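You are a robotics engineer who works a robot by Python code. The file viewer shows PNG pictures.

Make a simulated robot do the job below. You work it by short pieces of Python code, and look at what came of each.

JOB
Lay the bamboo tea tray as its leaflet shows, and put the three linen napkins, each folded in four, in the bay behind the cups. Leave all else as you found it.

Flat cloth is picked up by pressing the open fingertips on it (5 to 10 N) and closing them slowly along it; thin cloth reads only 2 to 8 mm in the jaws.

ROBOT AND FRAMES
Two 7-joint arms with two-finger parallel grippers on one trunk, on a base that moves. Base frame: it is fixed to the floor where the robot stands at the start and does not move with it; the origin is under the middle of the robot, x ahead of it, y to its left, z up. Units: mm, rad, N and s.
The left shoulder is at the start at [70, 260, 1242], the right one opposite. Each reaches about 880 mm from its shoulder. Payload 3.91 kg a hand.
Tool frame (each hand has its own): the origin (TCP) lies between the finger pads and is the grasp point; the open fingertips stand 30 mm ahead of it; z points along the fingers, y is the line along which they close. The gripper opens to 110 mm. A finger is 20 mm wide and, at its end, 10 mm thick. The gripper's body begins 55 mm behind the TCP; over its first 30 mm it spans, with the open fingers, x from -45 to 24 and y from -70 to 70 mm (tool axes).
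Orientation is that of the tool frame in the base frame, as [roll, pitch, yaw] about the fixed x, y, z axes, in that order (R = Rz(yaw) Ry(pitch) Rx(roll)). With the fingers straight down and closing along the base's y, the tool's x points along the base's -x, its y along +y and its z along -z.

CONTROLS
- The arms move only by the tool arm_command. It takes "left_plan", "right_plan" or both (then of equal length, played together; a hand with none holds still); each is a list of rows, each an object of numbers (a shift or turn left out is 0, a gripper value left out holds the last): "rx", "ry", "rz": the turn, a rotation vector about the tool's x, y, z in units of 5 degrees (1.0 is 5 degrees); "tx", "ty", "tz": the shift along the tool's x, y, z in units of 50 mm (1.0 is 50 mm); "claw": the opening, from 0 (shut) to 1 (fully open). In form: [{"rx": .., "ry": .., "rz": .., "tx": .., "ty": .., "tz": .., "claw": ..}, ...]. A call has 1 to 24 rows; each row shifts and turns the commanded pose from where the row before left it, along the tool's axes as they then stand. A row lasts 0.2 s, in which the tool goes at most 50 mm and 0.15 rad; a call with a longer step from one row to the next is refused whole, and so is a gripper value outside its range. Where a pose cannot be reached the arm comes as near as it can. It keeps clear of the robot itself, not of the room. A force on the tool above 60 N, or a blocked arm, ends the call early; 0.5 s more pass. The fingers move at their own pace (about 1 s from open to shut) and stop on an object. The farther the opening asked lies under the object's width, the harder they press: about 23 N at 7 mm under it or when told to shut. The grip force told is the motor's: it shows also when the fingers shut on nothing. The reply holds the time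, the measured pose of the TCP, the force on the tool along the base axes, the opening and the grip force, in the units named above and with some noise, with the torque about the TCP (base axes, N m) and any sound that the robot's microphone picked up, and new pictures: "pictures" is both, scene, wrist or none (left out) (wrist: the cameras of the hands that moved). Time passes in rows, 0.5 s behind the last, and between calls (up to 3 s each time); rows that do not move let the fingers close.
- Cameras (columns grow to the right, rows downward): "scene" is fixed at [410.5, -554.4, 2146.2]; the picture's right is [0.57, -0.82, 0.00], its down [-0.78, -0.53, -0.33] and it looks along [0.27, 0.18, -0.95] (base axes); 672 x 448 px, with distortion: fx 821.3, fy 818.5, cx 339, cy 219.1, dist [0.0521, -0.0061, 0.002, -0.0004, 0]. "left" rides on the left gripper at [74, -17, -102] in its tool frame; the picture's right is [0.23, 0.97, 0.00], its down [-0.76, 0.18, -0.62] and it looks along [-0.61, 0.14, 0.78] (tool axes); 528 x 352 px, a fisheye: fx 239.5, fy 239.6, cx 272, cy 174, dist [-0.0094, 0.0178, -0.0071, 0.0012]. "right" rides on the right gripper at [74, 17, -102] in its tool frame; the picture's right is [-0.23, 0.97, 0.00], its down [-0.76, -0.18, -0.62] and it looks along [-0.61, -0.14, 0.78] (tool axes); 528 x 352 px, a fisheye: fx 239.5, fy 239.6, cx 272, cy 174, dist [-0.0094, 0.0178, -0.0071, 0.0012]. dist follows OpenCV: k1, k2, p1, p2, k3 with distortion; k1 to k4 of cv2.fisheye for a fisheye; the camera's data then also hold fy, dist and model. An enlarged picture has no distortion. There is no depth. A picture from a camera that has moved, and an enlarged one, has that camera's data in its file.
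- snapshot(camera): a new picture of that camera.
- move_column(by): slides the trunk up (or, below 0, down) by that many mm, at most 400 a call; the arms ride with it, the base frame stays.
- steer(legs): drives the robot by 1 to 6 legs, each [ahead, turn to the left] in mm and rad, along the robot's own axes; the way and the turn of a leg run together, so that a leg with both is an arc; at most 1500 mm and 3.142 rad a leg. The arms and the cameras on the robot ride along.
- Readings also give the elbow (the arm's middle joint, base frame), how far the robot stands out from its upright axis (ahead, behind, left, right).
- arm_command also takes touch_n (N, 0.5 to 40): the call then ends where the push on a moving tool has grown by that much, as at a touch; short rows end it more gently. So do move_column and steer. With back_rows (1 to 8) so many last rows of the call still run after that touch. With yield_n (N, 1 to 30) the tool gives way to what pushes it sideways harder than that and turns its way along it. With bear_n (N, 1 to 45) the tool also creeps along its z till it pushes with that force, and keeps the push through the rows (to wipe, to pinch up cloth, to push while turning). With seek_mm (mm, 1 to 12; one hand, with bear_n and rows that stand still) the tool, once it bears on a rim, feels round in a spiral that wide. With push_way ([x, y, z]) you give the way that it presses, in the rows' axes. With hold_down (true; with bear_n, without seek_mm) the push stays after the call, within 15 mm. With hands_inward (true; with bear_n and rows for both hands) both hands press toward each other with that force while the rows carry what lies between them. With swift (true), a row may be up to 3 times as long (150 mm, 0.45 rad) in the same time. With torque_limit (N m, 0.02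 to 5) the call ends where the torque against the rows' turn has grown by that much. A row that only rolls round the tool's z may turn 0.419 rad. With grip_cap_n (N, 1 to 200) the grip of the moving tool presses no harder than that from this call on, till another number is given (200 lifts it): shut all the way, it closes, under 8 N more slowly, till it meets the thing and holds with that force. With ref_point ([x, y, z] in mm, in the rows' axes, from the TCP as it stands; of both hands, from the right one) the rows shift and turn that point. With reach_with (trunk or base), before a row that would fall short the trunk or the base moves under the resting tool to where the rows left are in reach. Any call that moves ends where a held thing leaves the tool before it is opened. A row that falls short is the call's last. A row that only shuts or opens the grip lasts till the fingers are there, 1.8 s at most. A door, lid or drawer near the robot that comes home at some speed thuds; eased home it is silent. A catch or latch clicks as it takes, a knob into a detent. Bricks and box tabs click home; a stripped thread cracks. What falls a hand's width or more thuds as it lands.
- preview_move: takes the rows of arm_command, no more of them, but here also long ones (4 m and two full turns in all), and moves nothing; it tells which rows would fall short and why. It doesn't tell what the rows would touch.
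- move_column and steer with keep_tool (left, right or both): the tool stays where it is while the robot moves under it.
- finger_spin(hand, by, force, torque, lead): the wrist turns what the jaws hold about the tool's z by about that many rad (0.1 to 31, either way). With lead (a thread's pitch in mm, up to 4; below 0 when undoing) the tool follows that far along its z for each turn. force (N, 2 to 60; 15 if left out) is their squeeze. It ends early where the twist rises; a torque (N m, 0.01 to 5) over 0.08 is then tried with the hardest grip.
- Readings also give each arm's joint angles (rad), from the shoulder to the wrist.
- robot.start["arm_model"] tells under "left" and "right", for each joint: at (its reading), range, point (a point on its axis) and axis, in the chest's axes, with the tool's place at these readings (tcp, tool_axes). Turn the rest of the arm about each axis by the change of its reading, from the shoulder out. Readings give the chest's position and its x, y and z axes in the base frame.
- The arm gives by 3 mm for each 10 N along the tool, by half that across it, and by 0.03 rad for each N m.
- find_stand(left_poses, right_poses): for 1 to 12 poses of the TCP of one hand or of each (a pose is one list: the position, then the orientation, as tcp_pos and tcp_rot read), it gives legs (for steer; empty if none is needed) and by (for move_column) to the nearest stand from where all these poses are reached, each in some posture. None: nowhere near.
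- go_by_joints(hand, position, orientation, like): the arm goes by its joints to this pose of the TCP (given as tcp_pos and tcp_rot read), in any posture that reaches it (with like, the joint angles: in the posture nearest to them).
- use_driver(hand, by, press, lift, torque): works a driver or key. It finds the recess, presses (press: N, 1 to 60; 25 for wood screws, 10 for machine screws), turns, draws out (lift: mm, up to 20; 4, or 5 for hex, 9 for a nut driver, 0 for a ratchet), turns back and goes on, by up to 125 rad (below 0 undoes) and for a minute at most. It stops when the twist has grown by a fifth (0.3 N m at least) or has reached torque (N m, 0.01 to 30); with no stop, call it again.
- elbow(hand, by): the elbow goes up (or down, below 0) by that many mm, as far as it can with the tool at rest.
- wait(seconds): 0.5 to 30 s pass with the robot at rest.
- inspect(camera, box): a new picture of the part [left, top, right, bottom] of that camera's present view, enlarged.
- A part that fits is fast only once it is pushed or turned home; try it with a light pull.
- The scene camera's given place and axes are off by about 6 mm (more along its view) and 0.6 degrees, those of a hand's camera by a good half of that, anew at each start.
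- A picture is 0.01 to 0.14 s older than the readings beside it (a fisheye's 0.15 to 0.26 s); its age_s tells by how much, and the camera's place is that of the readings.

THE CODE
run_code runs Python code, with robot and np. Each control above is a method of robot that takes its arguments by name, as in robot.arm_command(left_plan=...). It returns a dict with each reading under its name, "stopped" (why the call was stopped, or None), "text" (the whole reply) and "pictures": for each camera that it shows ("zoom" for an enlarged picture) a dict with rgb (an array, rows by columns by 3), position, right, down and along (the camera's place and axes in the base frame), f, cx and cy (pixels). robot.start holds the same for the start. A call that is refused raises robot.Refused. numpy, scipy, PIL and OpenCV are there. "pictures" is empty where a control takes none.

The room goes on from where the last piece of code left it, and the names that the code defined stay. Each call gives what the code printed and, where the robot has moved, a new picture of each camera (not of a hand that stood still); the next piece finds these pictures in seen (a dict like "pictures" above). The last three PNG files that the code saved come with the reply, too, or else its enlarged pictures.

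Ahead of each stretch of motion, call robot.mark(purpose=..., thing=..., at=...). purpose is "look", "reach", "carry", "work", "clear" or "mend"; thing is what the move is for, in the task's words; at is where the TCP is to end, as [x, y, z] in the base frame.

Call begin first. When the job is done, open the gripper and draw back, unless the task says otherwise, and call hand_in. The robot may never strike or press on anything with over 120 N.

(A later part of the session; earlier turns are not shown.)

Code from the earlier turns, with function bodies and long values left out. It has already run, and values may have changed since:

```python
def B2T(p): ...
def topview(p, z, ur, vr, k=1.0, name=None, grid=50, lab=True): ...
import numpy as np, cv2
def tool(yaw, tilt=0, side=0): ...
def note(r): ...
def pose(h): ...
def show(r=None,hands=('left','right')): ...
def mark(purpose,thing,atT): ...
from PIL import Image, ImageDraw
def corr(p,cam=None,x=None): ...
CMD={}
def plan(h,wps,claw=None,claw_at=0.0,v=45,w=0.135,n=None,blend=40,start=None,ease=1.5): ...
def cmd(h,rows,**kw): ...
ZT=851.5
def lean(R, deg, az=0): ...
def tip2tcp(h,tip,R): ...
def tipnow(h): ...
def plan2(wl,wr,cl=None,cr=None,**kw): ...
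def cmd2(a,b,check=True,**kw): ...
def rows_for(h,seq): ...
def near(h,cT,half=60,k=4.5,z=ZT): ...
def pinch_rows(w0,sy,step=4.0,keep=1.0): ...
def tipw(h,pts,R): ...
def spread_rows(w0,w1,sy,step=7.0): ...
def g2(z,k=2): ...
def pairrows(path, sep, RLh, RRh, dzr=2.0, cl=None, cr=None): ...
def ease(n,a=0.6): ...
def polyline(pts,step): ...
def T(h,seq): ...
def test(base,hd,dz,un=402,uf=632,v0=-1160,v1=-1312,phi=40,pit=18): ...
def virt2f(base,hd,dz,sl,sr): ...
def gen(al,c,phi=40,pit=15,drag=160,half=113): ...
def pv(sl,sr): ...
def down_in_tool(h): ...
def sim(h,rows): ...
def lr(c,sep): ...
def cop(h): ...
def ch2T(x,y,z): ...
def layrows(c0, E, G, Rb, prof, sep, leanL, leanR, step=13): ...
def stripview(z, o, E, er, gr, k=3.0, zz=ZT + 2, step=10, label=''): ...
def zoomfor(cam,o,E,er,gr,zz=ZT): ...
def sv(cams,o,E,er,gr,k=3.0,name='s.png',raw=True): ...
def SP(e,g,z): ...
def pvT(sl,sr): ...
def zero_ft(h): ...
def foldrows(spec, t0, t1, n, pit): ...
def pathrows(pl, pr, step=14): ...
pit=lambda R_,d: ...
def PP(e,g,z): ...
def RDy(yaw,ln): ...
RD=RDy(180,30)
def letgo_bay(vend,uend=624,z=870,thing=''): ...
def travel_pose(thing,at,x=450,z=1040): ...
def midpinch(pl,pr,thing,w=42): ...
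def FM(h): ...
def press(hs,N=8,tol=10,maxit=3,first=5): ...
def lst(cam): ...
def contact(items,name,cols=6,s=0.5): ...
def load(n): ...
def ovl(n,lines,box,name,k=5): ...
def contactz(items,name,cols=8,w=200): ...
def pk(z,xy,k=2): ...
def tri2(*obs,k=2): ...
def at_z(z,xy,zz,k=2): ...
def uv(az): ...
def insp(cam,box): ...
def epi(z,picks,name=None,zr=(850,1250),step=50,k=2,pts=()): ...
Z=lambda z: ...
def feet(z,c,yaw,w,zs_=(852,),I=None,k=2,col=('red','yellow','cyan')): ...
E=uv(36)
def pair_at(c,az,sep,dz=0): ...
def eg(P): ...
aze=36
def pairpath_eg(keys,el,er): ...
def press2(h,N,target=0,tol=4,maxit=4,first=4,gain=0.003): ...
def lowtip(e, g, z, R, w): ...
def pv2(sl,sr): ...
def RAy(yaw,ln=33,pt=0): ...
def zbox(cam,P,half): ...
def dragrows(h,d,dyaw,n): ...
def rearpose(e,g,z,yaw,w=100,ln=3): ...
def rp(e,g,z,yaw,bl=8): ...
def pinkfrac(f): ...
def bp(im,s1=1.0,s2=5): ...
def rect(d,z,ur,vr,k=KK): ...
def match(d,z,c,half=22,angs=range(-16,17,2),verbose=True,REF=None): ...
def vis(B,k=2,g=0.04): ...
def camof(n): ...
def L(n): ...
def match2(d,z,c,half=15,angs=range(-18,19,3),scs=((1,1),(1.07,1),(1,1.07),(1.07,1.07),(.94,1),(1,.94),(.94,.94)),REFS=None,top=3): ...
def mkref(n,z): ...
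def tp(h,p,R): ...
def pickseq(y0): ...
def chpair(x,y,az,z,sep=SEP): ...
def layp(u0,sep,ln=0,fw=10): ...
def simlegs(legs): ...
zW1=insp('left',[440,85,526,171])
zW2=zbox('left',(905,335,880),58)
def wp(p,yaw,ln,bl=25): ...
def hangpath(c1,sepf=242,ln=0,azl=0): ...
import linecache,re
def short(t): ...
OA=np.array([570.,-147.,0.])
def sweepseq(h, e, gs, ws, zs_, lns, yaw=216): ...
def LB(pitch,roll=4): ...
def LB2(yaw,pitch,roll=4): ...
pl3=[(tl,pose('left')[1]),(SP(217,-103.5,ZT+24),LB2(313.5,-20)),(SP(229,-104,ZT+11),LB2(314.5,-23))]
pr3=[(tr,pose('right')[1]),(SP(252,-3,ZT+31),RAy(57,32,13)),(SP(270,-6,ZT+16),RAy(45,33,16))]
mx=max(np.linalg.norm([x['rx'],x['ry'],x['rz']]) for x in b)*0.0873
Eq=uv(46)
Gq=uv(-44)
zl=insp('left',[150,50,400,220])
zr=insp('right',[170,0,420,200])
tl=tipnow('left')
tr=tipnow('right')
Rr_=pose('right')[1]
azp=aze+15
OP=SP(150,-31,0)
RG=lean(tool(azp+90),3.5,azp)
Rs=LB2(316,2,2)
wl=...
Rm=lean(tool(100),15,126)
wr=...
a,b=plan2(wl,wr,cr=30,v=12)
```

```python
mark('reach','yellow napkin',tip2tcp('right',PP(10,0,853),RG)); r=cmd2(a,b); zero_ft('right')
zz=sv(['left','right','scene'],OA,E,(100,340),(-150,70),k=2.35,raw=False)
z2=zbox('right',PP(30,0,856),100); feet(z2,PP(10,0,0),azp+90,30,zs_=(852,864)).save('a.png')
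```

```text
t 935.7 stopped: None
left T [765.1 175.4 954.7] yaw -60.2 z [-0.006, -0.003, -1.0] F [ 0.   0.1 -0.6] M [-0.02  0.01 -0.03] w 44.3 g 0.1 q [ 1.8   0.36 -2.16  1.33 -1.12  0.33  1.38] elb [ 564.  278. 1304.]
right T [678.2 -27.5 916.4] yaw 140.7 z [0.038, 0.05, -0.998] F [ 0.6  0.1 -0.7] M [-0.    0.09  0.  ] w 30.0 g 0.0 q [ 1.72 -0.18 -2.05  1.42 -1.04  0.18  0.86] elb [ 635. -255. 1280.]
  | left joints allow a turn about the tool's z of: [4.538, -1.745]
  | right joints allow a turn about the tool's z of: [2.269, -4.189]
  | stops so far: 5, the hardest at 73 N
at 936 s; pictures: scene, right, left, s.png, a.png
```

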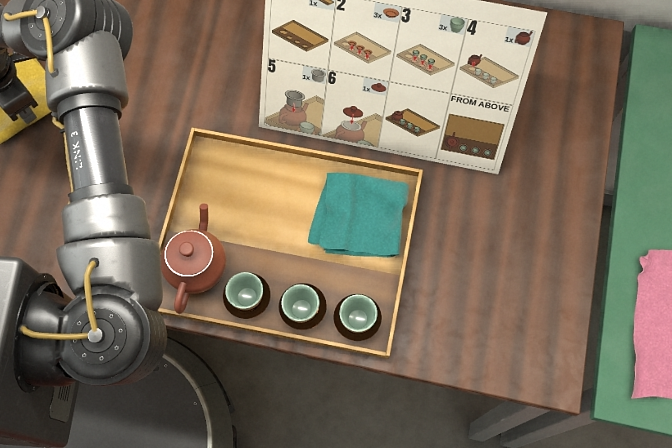

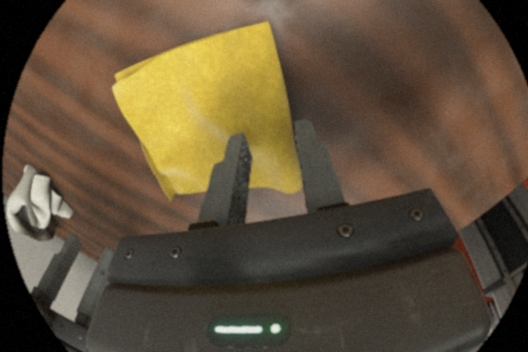

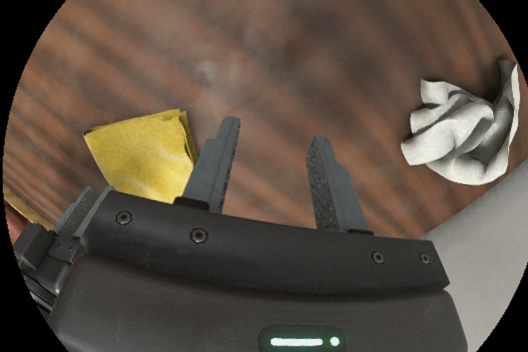

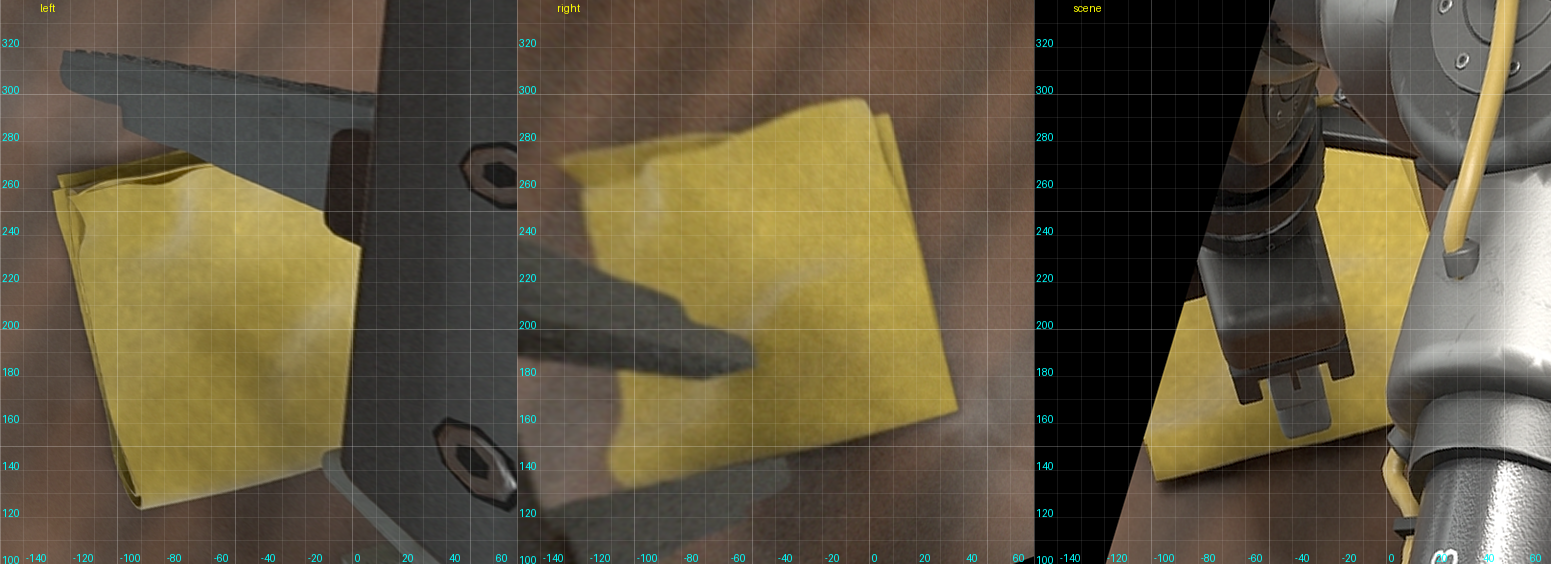

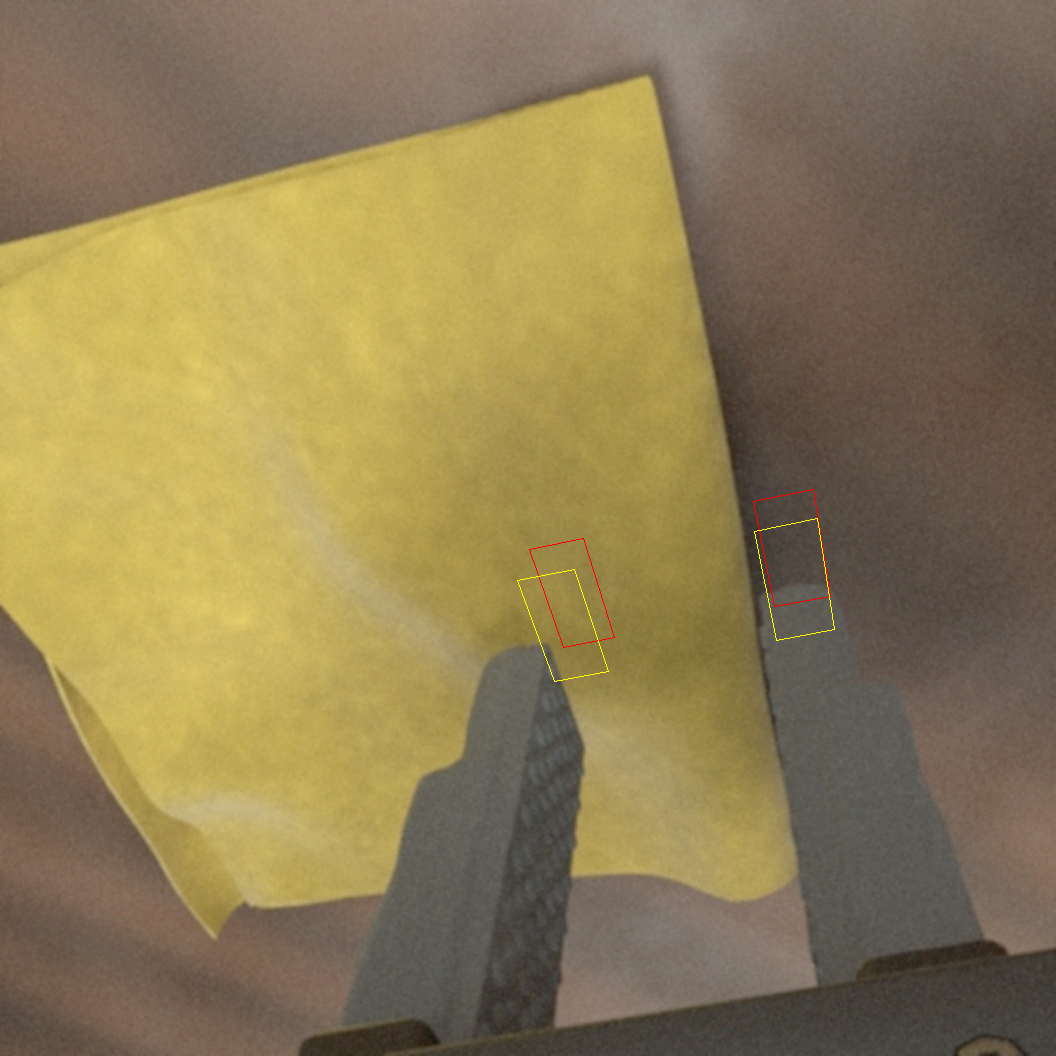

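```python
zW3=zbox('left',(905,335,885),62)
wr=tipw('right',[PP(9.5,0,858)],RG)
r=cmd('right',plan('right',wr,v=14)); zero_ft('right')
mark('work','yellow napkin',tip2tcp('right',PP(24,0,853),RG))
r=press2('right',6,target=0,tol=13,maxit=1,first=4); print(tipnow('right'))
r=note(robot.arm_command(right_plan=pinch_rows(30,-1),bear_n=6)); CMD.pop('right',None); show(r,['right']); print(tipnow('right'))
z2=zbox('right',PP(35,0,856),110); Image.fromarray(g2(z2)).save('a.png'); z3=zbox('left',PP(60,0,856),60); Image.fromarray(g2(z3)).save('b.png'); Image.fromarray(g2(zW3)).save('c.png')
```

```text
7.7 5.7 | 
[678.59 -26.09 851.96]
t 940.0 stopped: None
right T [685.6 -18.3 881.1] yaw 141.0 z [0.036, 0.048, -0.998] F [-1.4 -0.6  5.4] M [-0.02 -0.04 -0.02] w 10.9 g 23.2 q [ 1.65 -0.22 -2.1   1.3  -1.02  0.17  0.79] elb [ 631. -239. 1251.]
  | right joints allow a turn about the tool's z of: [2.443, -4.014]
  | stops so far: 5, the hardest at 73 N
[686.78 -16.06 852.15]
at 940 s; pictures: scene, right, a.png, b.png, c.png
```

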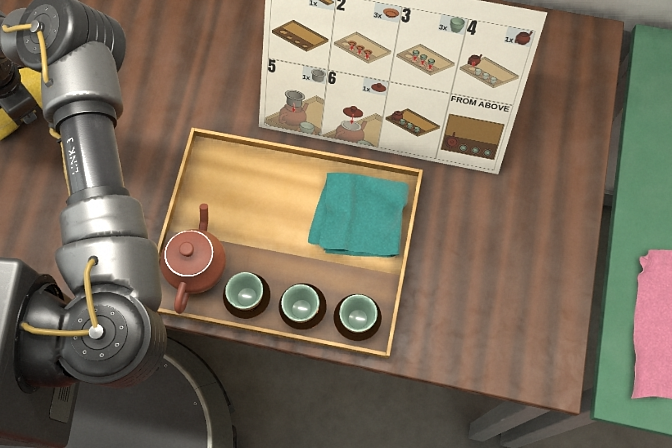

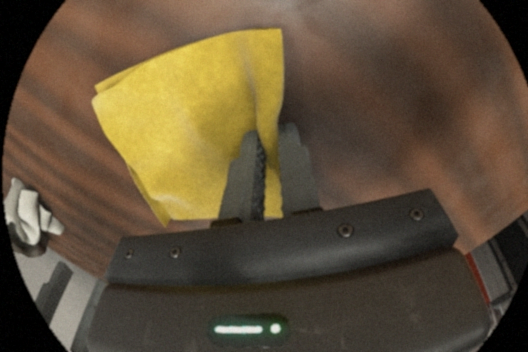

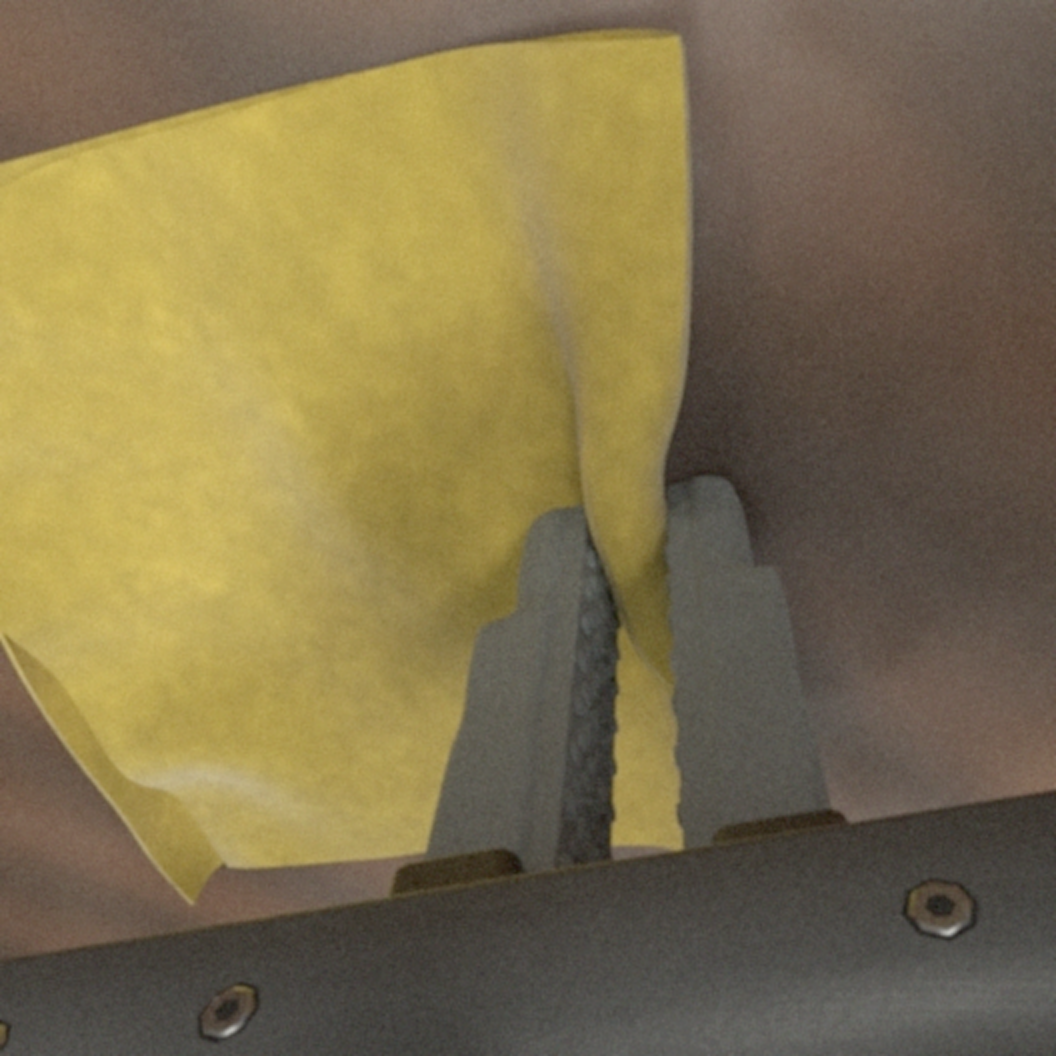

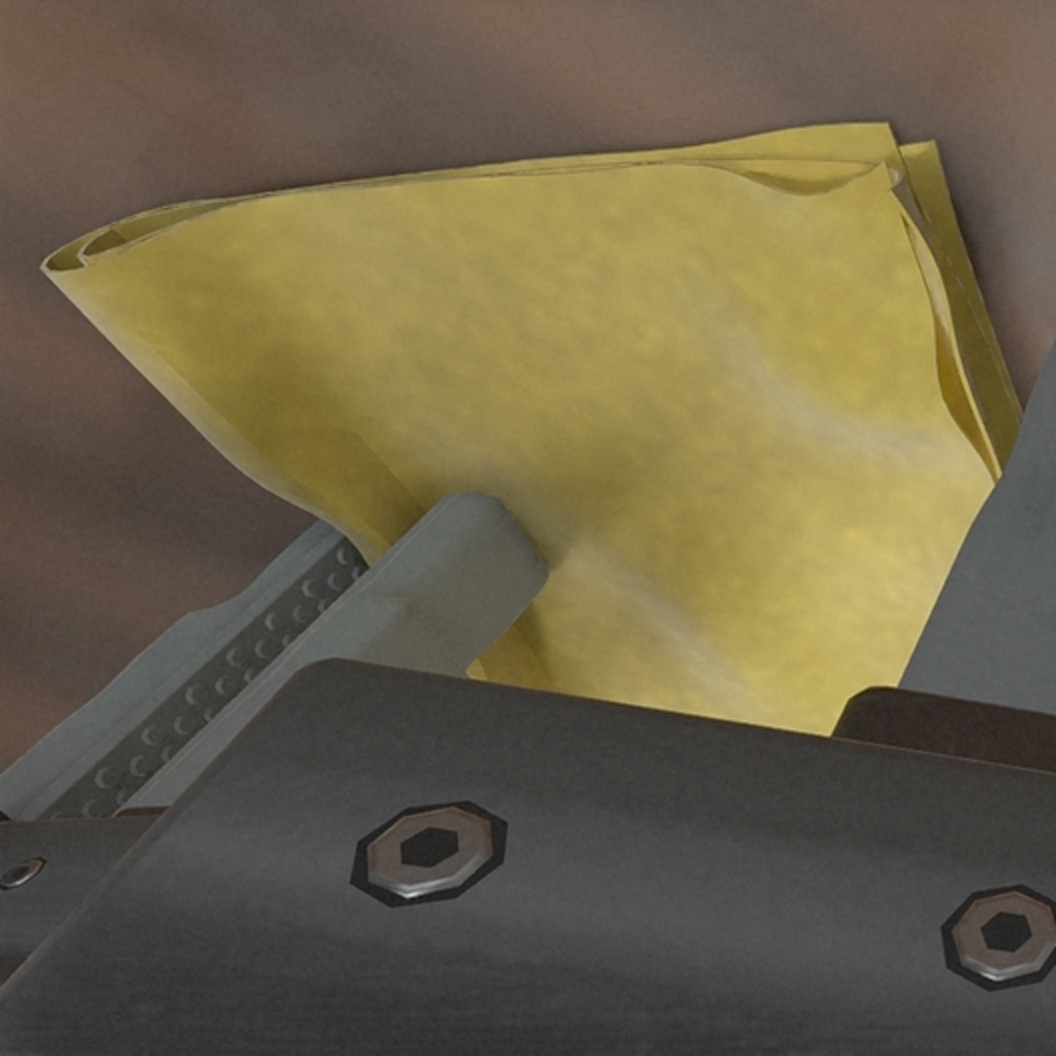

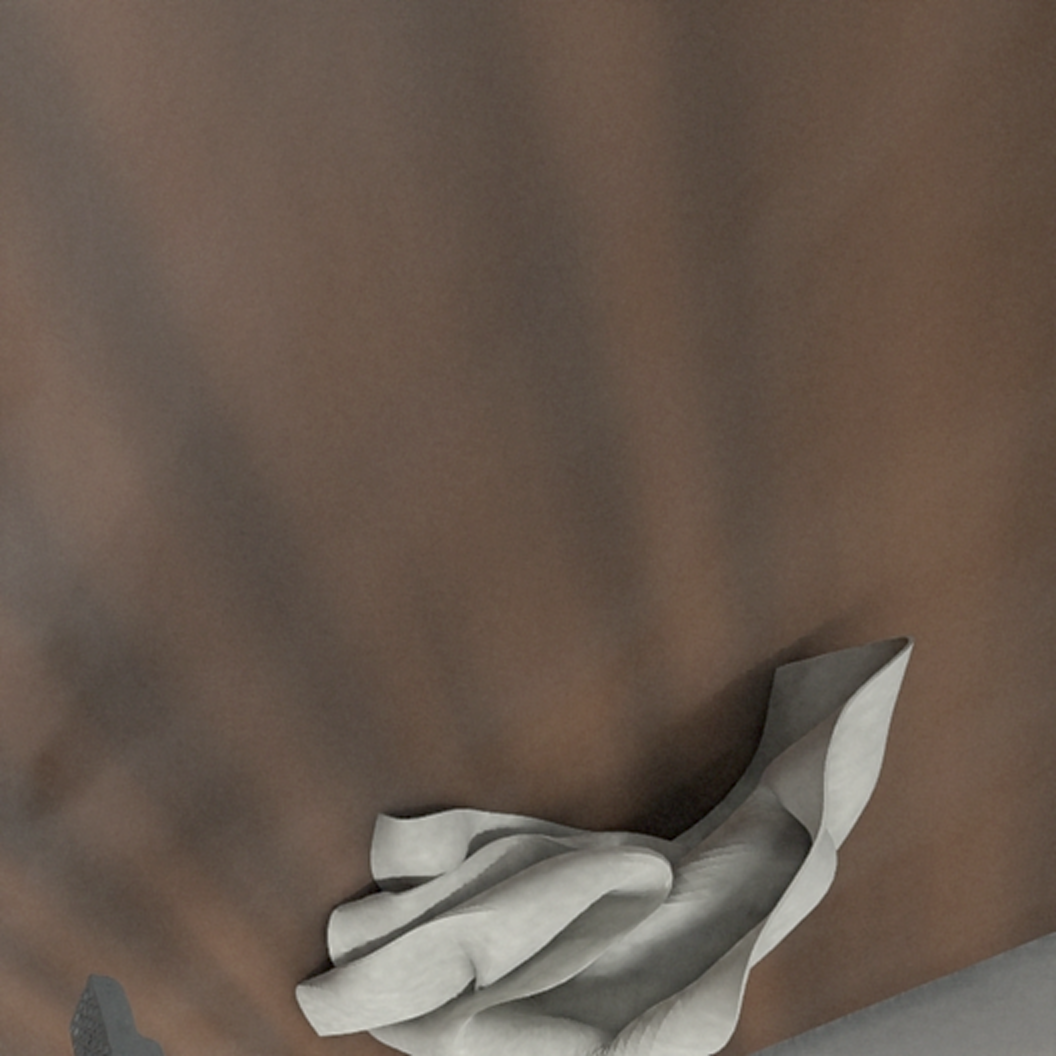

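```python
zW3=insp('left',[385,50,528,200]); Image.fromarray(g2(zW3)).save('c.png')
wr=[wp((679,-27,861),143,13,12),wp((636,-105,866),165,26,35),wp((620,-188,872),183,30,30),wp((628,-262,890),181,30)[:2]]
rows=plan('right',wr,v=17); print(len(rows),robot.preview_move(right_plan=rows[:24])['text'])
rest=[wp((630,-300,902),180,30),wp((630,-385,899),180,30),wp((626,-470,886),180,30),wp((620,-549,874),180,30)[:2]]
print(robot.preview_move(right_plan=plan('right',wr[:-1]+[wr[-1]+(20,)]+rest,n=24))['text'][:500])
mark('carry','yellow napkin',tip2tcp('right',(620,-549,871),RD)); r=cmd('right',rows); show(r,['right'])
z1=zbox('scene',(631,-220,856),75); z2=zbox('right',(631,-200,856),130)
Image.fromarray(g2(z2,1.5)).save('a.png'); topview(corr(z1),856,(520,740),(-330,-80),k=3,name='b.png',grid=20)
```

```text
18 every row is in reach
every row is in reach
t 944.0 stopped: None
right T [ 628.4 -277.9  912.7] yaw -178.8 z [-0.009, 0.502, -0.865] F [ 0.6 -0.4 -0.1] M [0.06 0.09 0.02] w 10.4 g 22.7 q [ 1.69  0.81 -2.17  2.15 -0.57 -0.08 -0.28] elb [ 590. -614. 1255.]
  | right joints allow a turn about the tool's z of: [3.316, -2.618]
  | stops so far: 5, the hardest at 73 N
at 944 s; pictures: scene, right, c.png, a.png, b.png
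```

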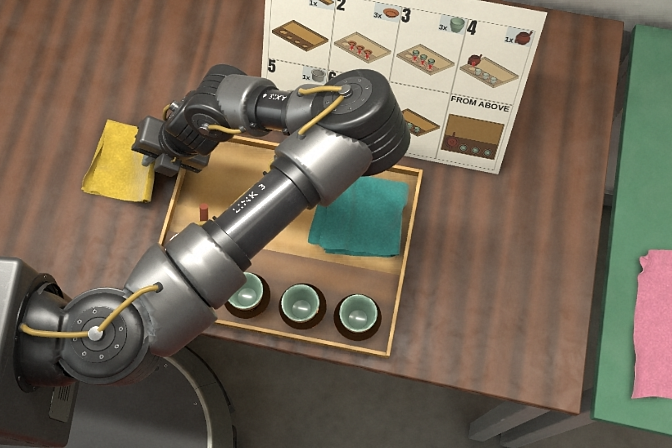

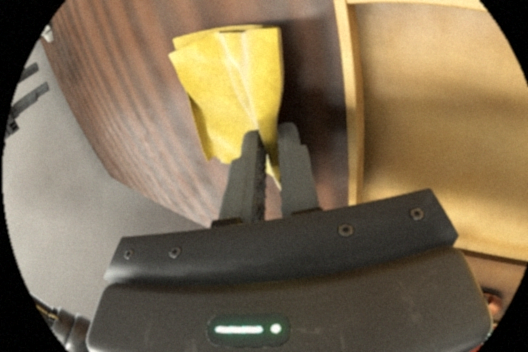

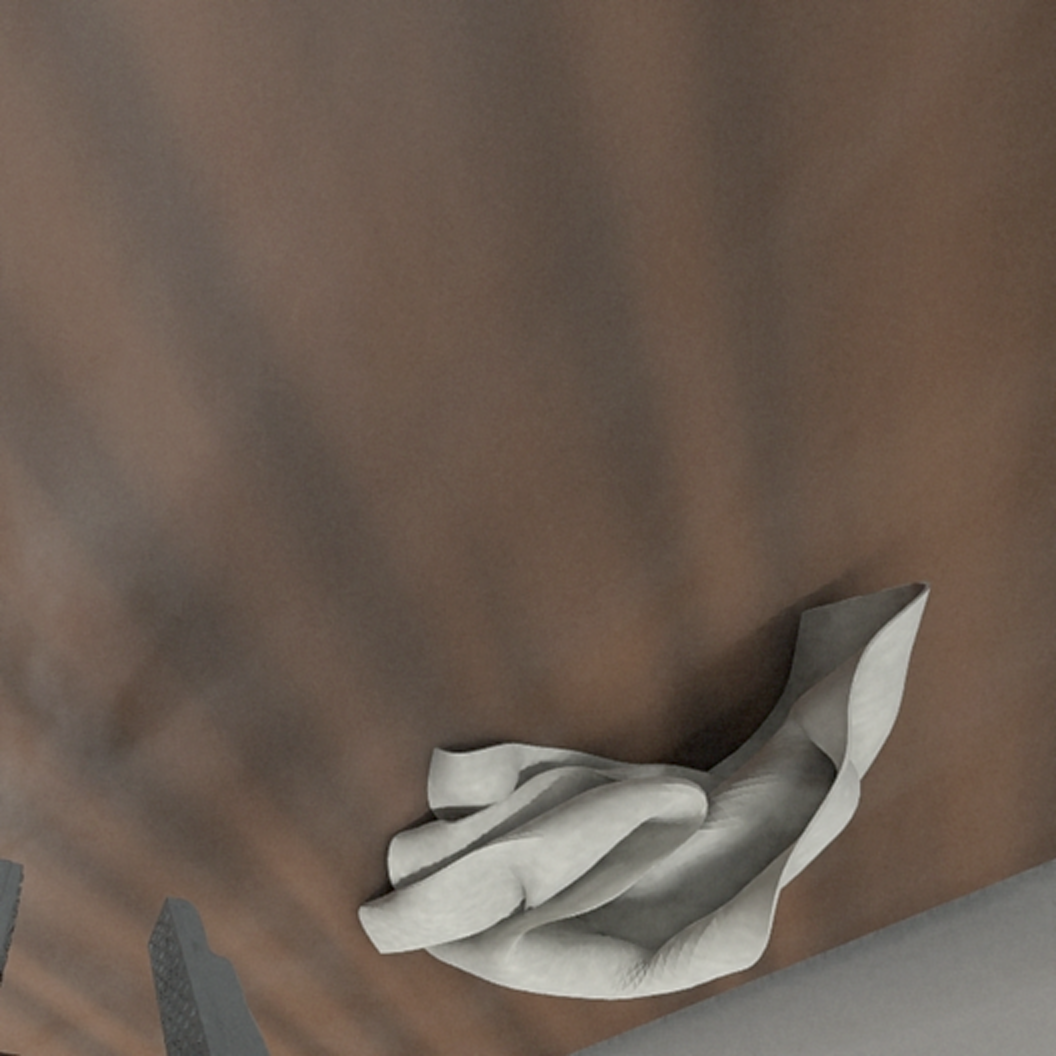

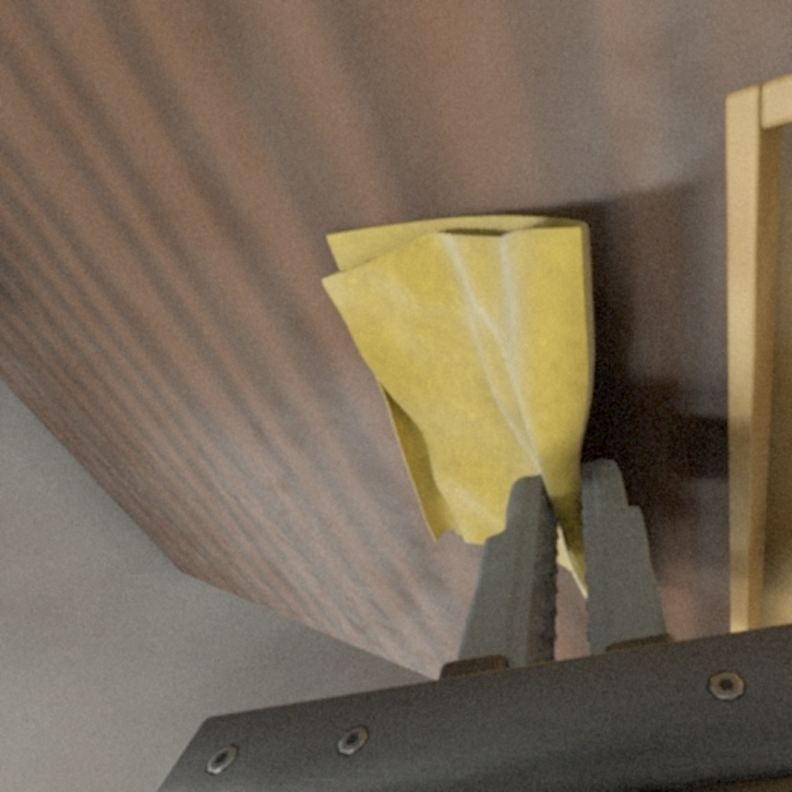

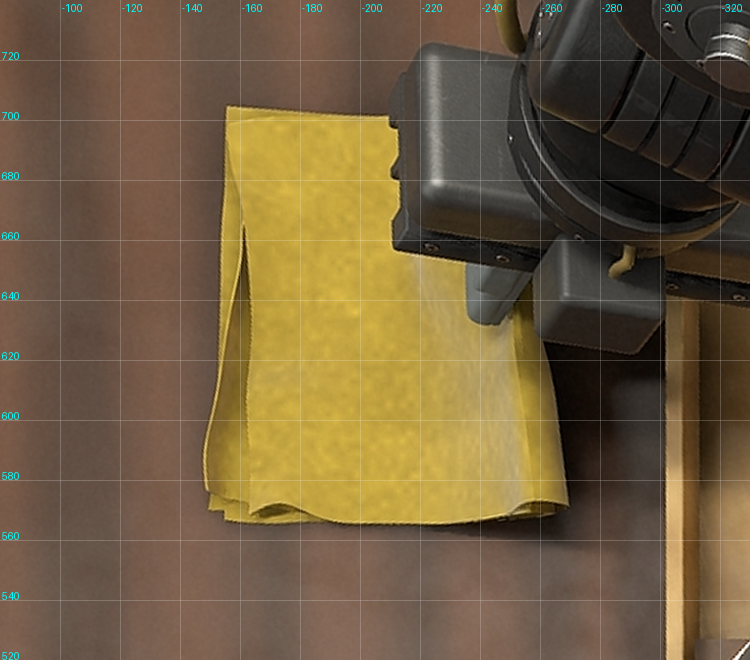

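```python
rest=[wp((628,-300,902),180,30),wp((627,-385,899),180,30),wp((618,-470,887),179,30),wp((612,-528,881),180,30)[:2]]
rows=plan('right',rest,v=20); print(len(rows))
r=cmd('right',rows); show(r,['right']); print(tipnow('right'))
z1=zbox('scene',(620,-490,860),85); z2=zbox('right',(620,-490,862),130)
Image.fromarray(g2(z2,1.5)).save('a.png'); topview(corr(z1),861,(500,730),(-720,-300),k=2.5,name='b.png',grid=20)
```

```text
15
t 947.4 stopped: None
right T [ 611.2 -543.1  906.6] yaw 180.0 z [0.006, 0.496, -0.869] F [ 0.7 -0.1  0. ] M [0.01 0.09 0.03] w 10.4 g 23.2 q [ 1.75  1.44 -2.15  1.91 -0.9   0.33 -0.98] elb [ 402. -751. 1235.]
  | right joints allow a turn about the tool's z of: [3.84, -1.92]
  | stops so far: 5, the hardest at 73 N
[ 611.44 -527.42  881.54]
at 947 s; pictures: scene, right, a.png, b.png
```

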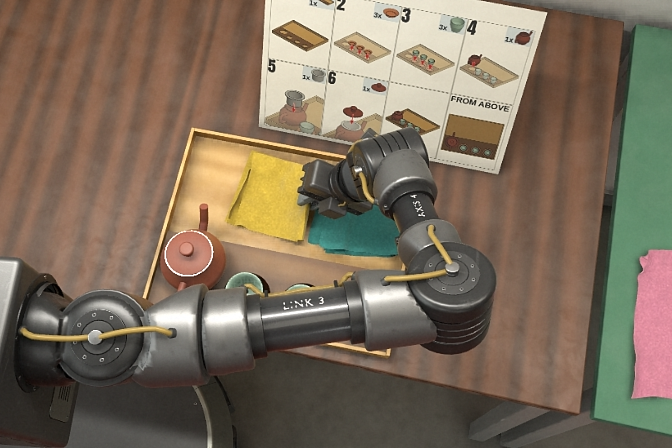

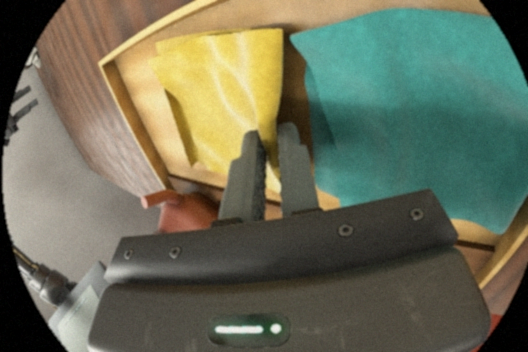

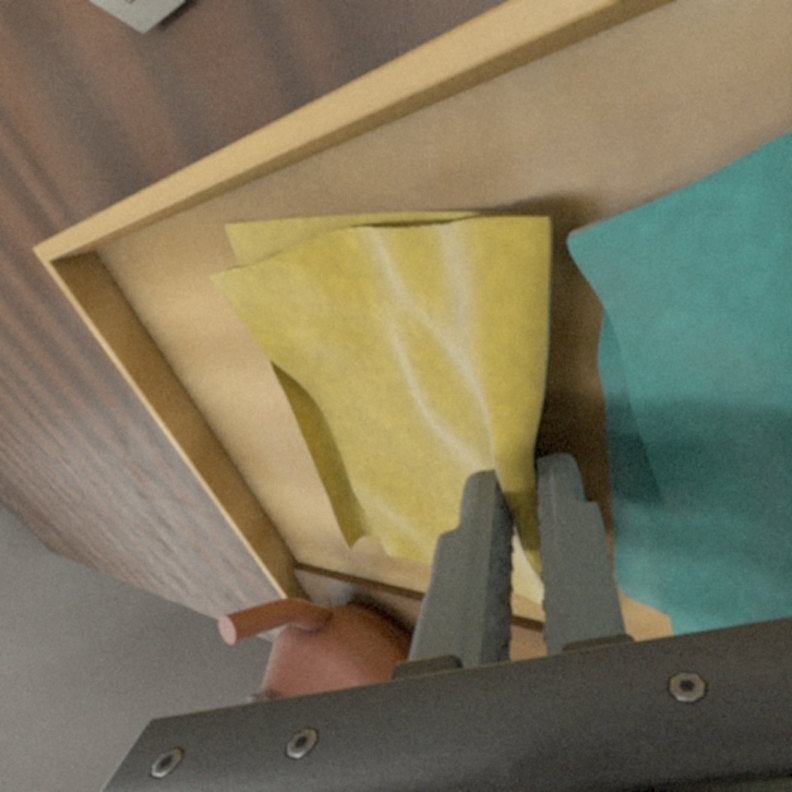

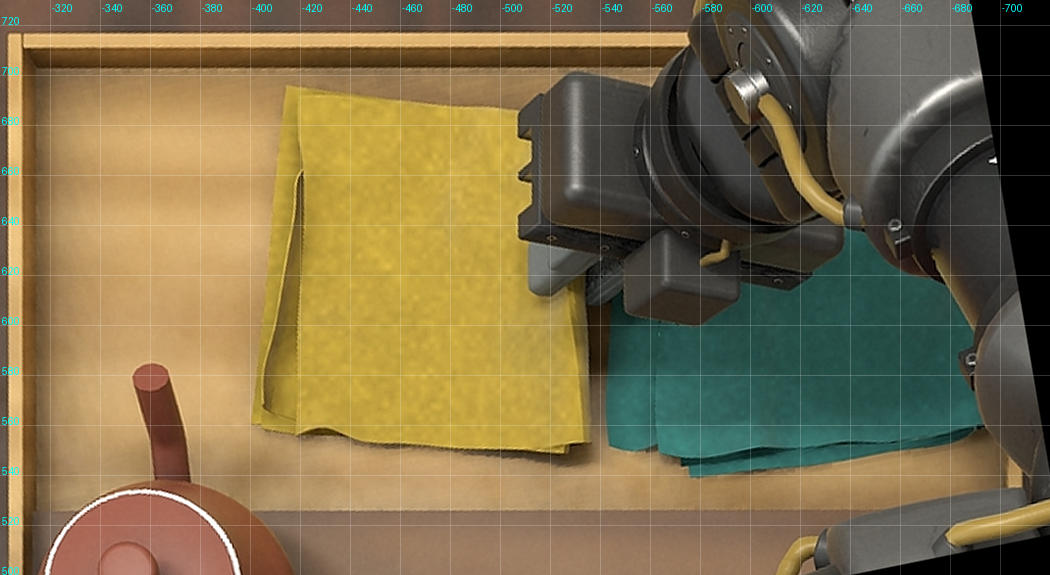

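```python
wr=[wp((611,-536,890),180,30,8),wp((610,-550,887),180,30,6),wp((610,-553,876),180,30)[:2]]
rows=plan('right',wr,v=8); r=cmd('right',rows); show(r,['right'])
z2=zbox('right',(620,-540,865),110); Image.fromarray(g2(z2,1.5)).save('a.png')
p=B2T(pose('right')[0]); end=p-75*B2T(RD[:,2])+[0,6,4]; mark('clear','yellow napkin',end)
rows=spread_rows(10,26,1,step=16)+[{}]+[dict(tz=-x/50) for x in (8,16,24,27)]
print(rows)
```

```text
t 948.9 stopped: None
right T [ 609.3 -568.9  900.7] yaw 179.9 z [0.005, 0.496, -0.869] F [ 0.5 -0.3  0.4] M [0.02 0.07 0.02] w 10.4 g 23.4 q [ 1.74  1.47 -2.14  1.84 -0.93  0.37 -1.06] elb [ 393. -754. 1233.]
  | right joints allow a turn about the tool's z of: [4.014, -1.92]
  | stops so far: 5, the hardest at 73 N
[{'ty': 0.16, 'claw': 0.23636363636363636}, {}, {'tz': -0.16}, {'tz': -0.32}, {'tz': -0.48}, {'tz': -0.54}]
at 949 s; pictures: scene, right, a.png
```

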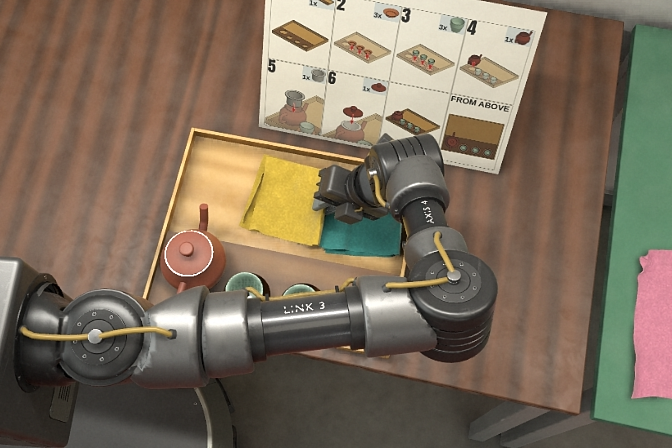

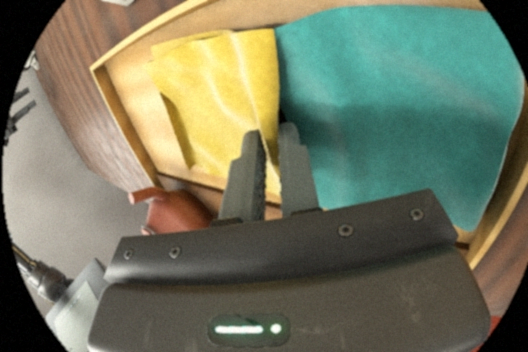

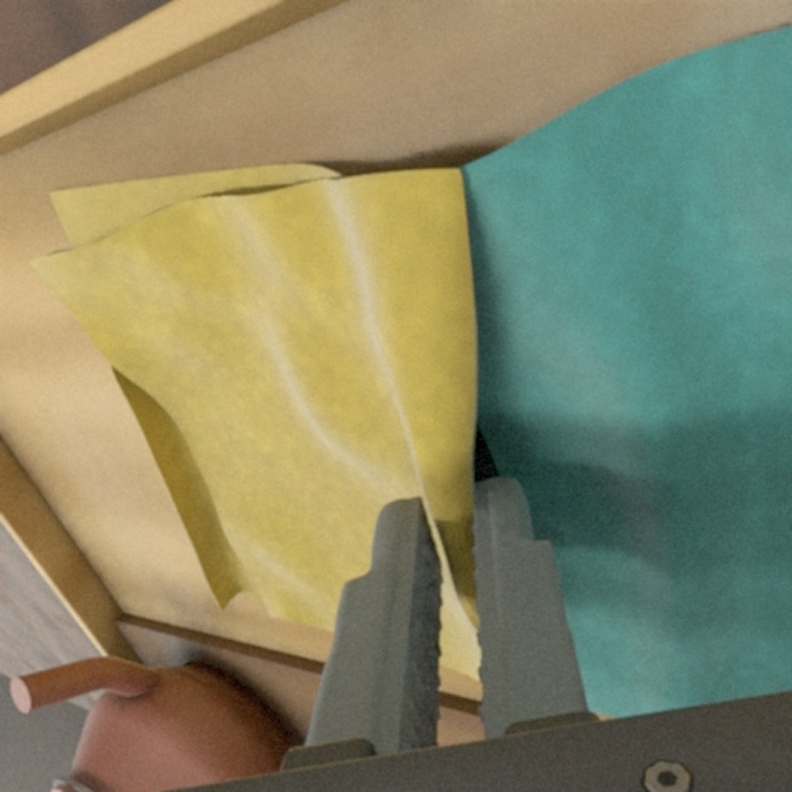

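```python
rows=spread_rows(10.4,25,-1,step=15)+[{}]+[dict(tz=-x/50) for x in (8,16,24,27)]
r=cmd('right',rows); CMD.pop('right',None); show(r,['right'])
z1=zbox('scene',(620,-490,860),85); z2=zbox('right',(620,-500,862),110)
Image.fromarray(g2(z2,1.5)).save('a.png'); topview(corr(z1),862,(500,730),(-720,-300),k=2.5,name='b.png',grid=20)
```

```text
t 950.6 stopped: None
right T [ 609.1 -600.7  969.4] yaw 179.9 z [0.005, 0.503, -0.865] F [ 1.  -0.3  0. ] M [0.02 0.12 0.05] w 25.4 g 0.1 q [ 1.87  1.54 -2.    1.81 -1.23  0.46 -1.14] elb [ 368. -761. 1238.]
  | right joints allow a turn about the tool's z of: [4.014, -1.745]
  | stops so far: 5, the hardest at 73 N
at 951 s; pictures: scene, right, a.png, b.png
```

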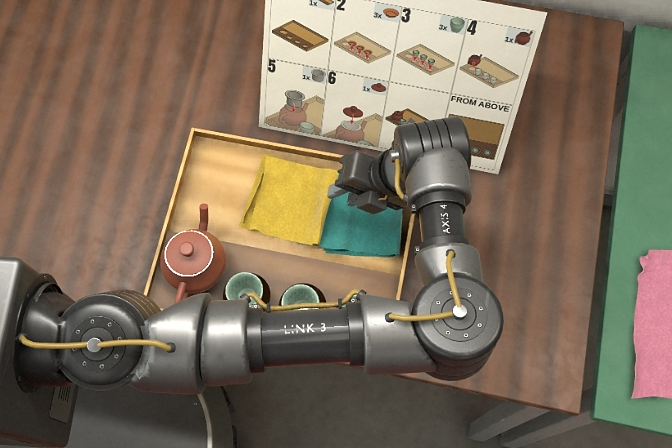

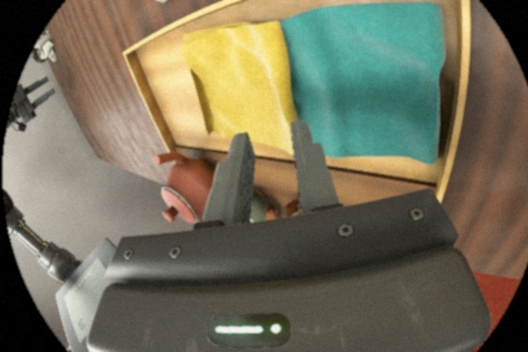

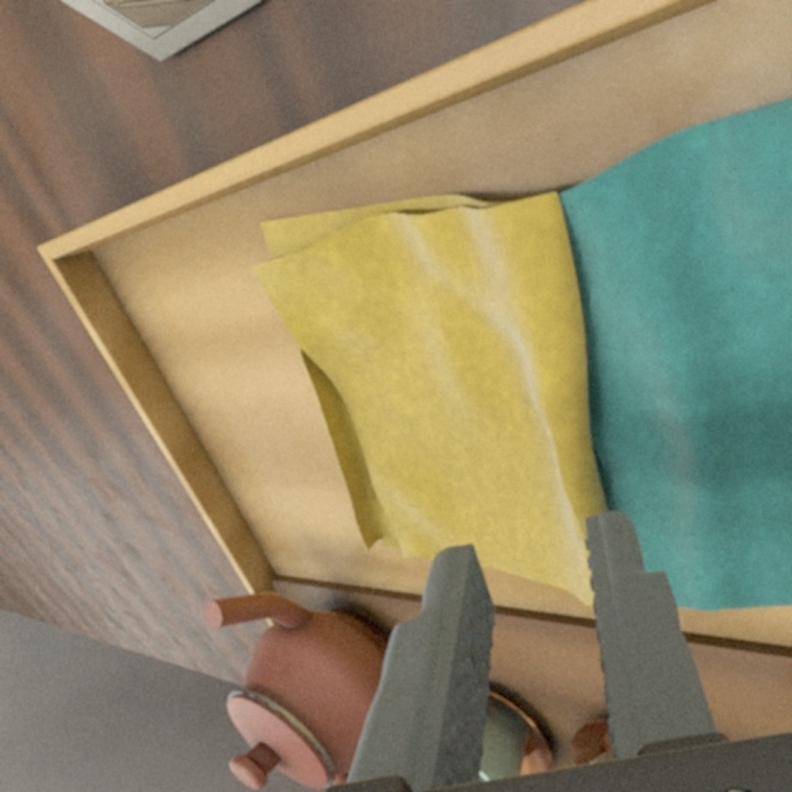

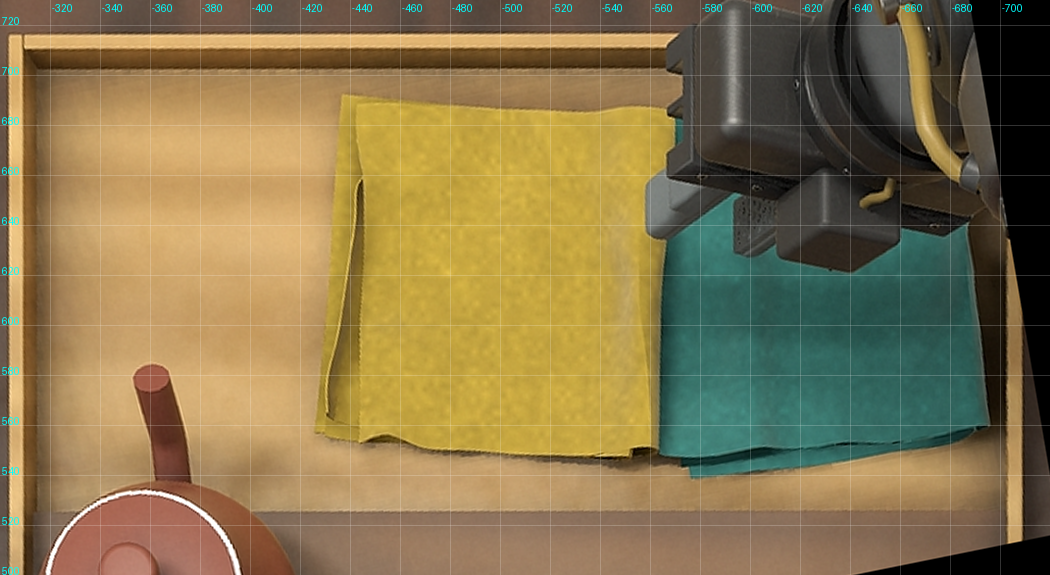

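```python
zW4=insp('left',[395,55,528,190])
def crop(z,box,k=2):
    return Image.fromarray(g2(z,k)).crop(box)
Image.fromarray(g2(zW1)).save('a.png'); Image.fromarray(g2(zW2)).save('b.png')
Image.fromarray(g2(zW4,3)).crop((450,700,1500,1584)).save('c.png')
for z in (zW1,zW2,zW4): print(B2T(corr(z)['position']).round(),z['f'])
```

```text
[ 577.  107. 1159.] 482.7
[ 682.  243. 1149.] 475.1
[ 713.  229. 1054.] 233.9
at 951 s; pictures: a.png, b.png, c.png
```

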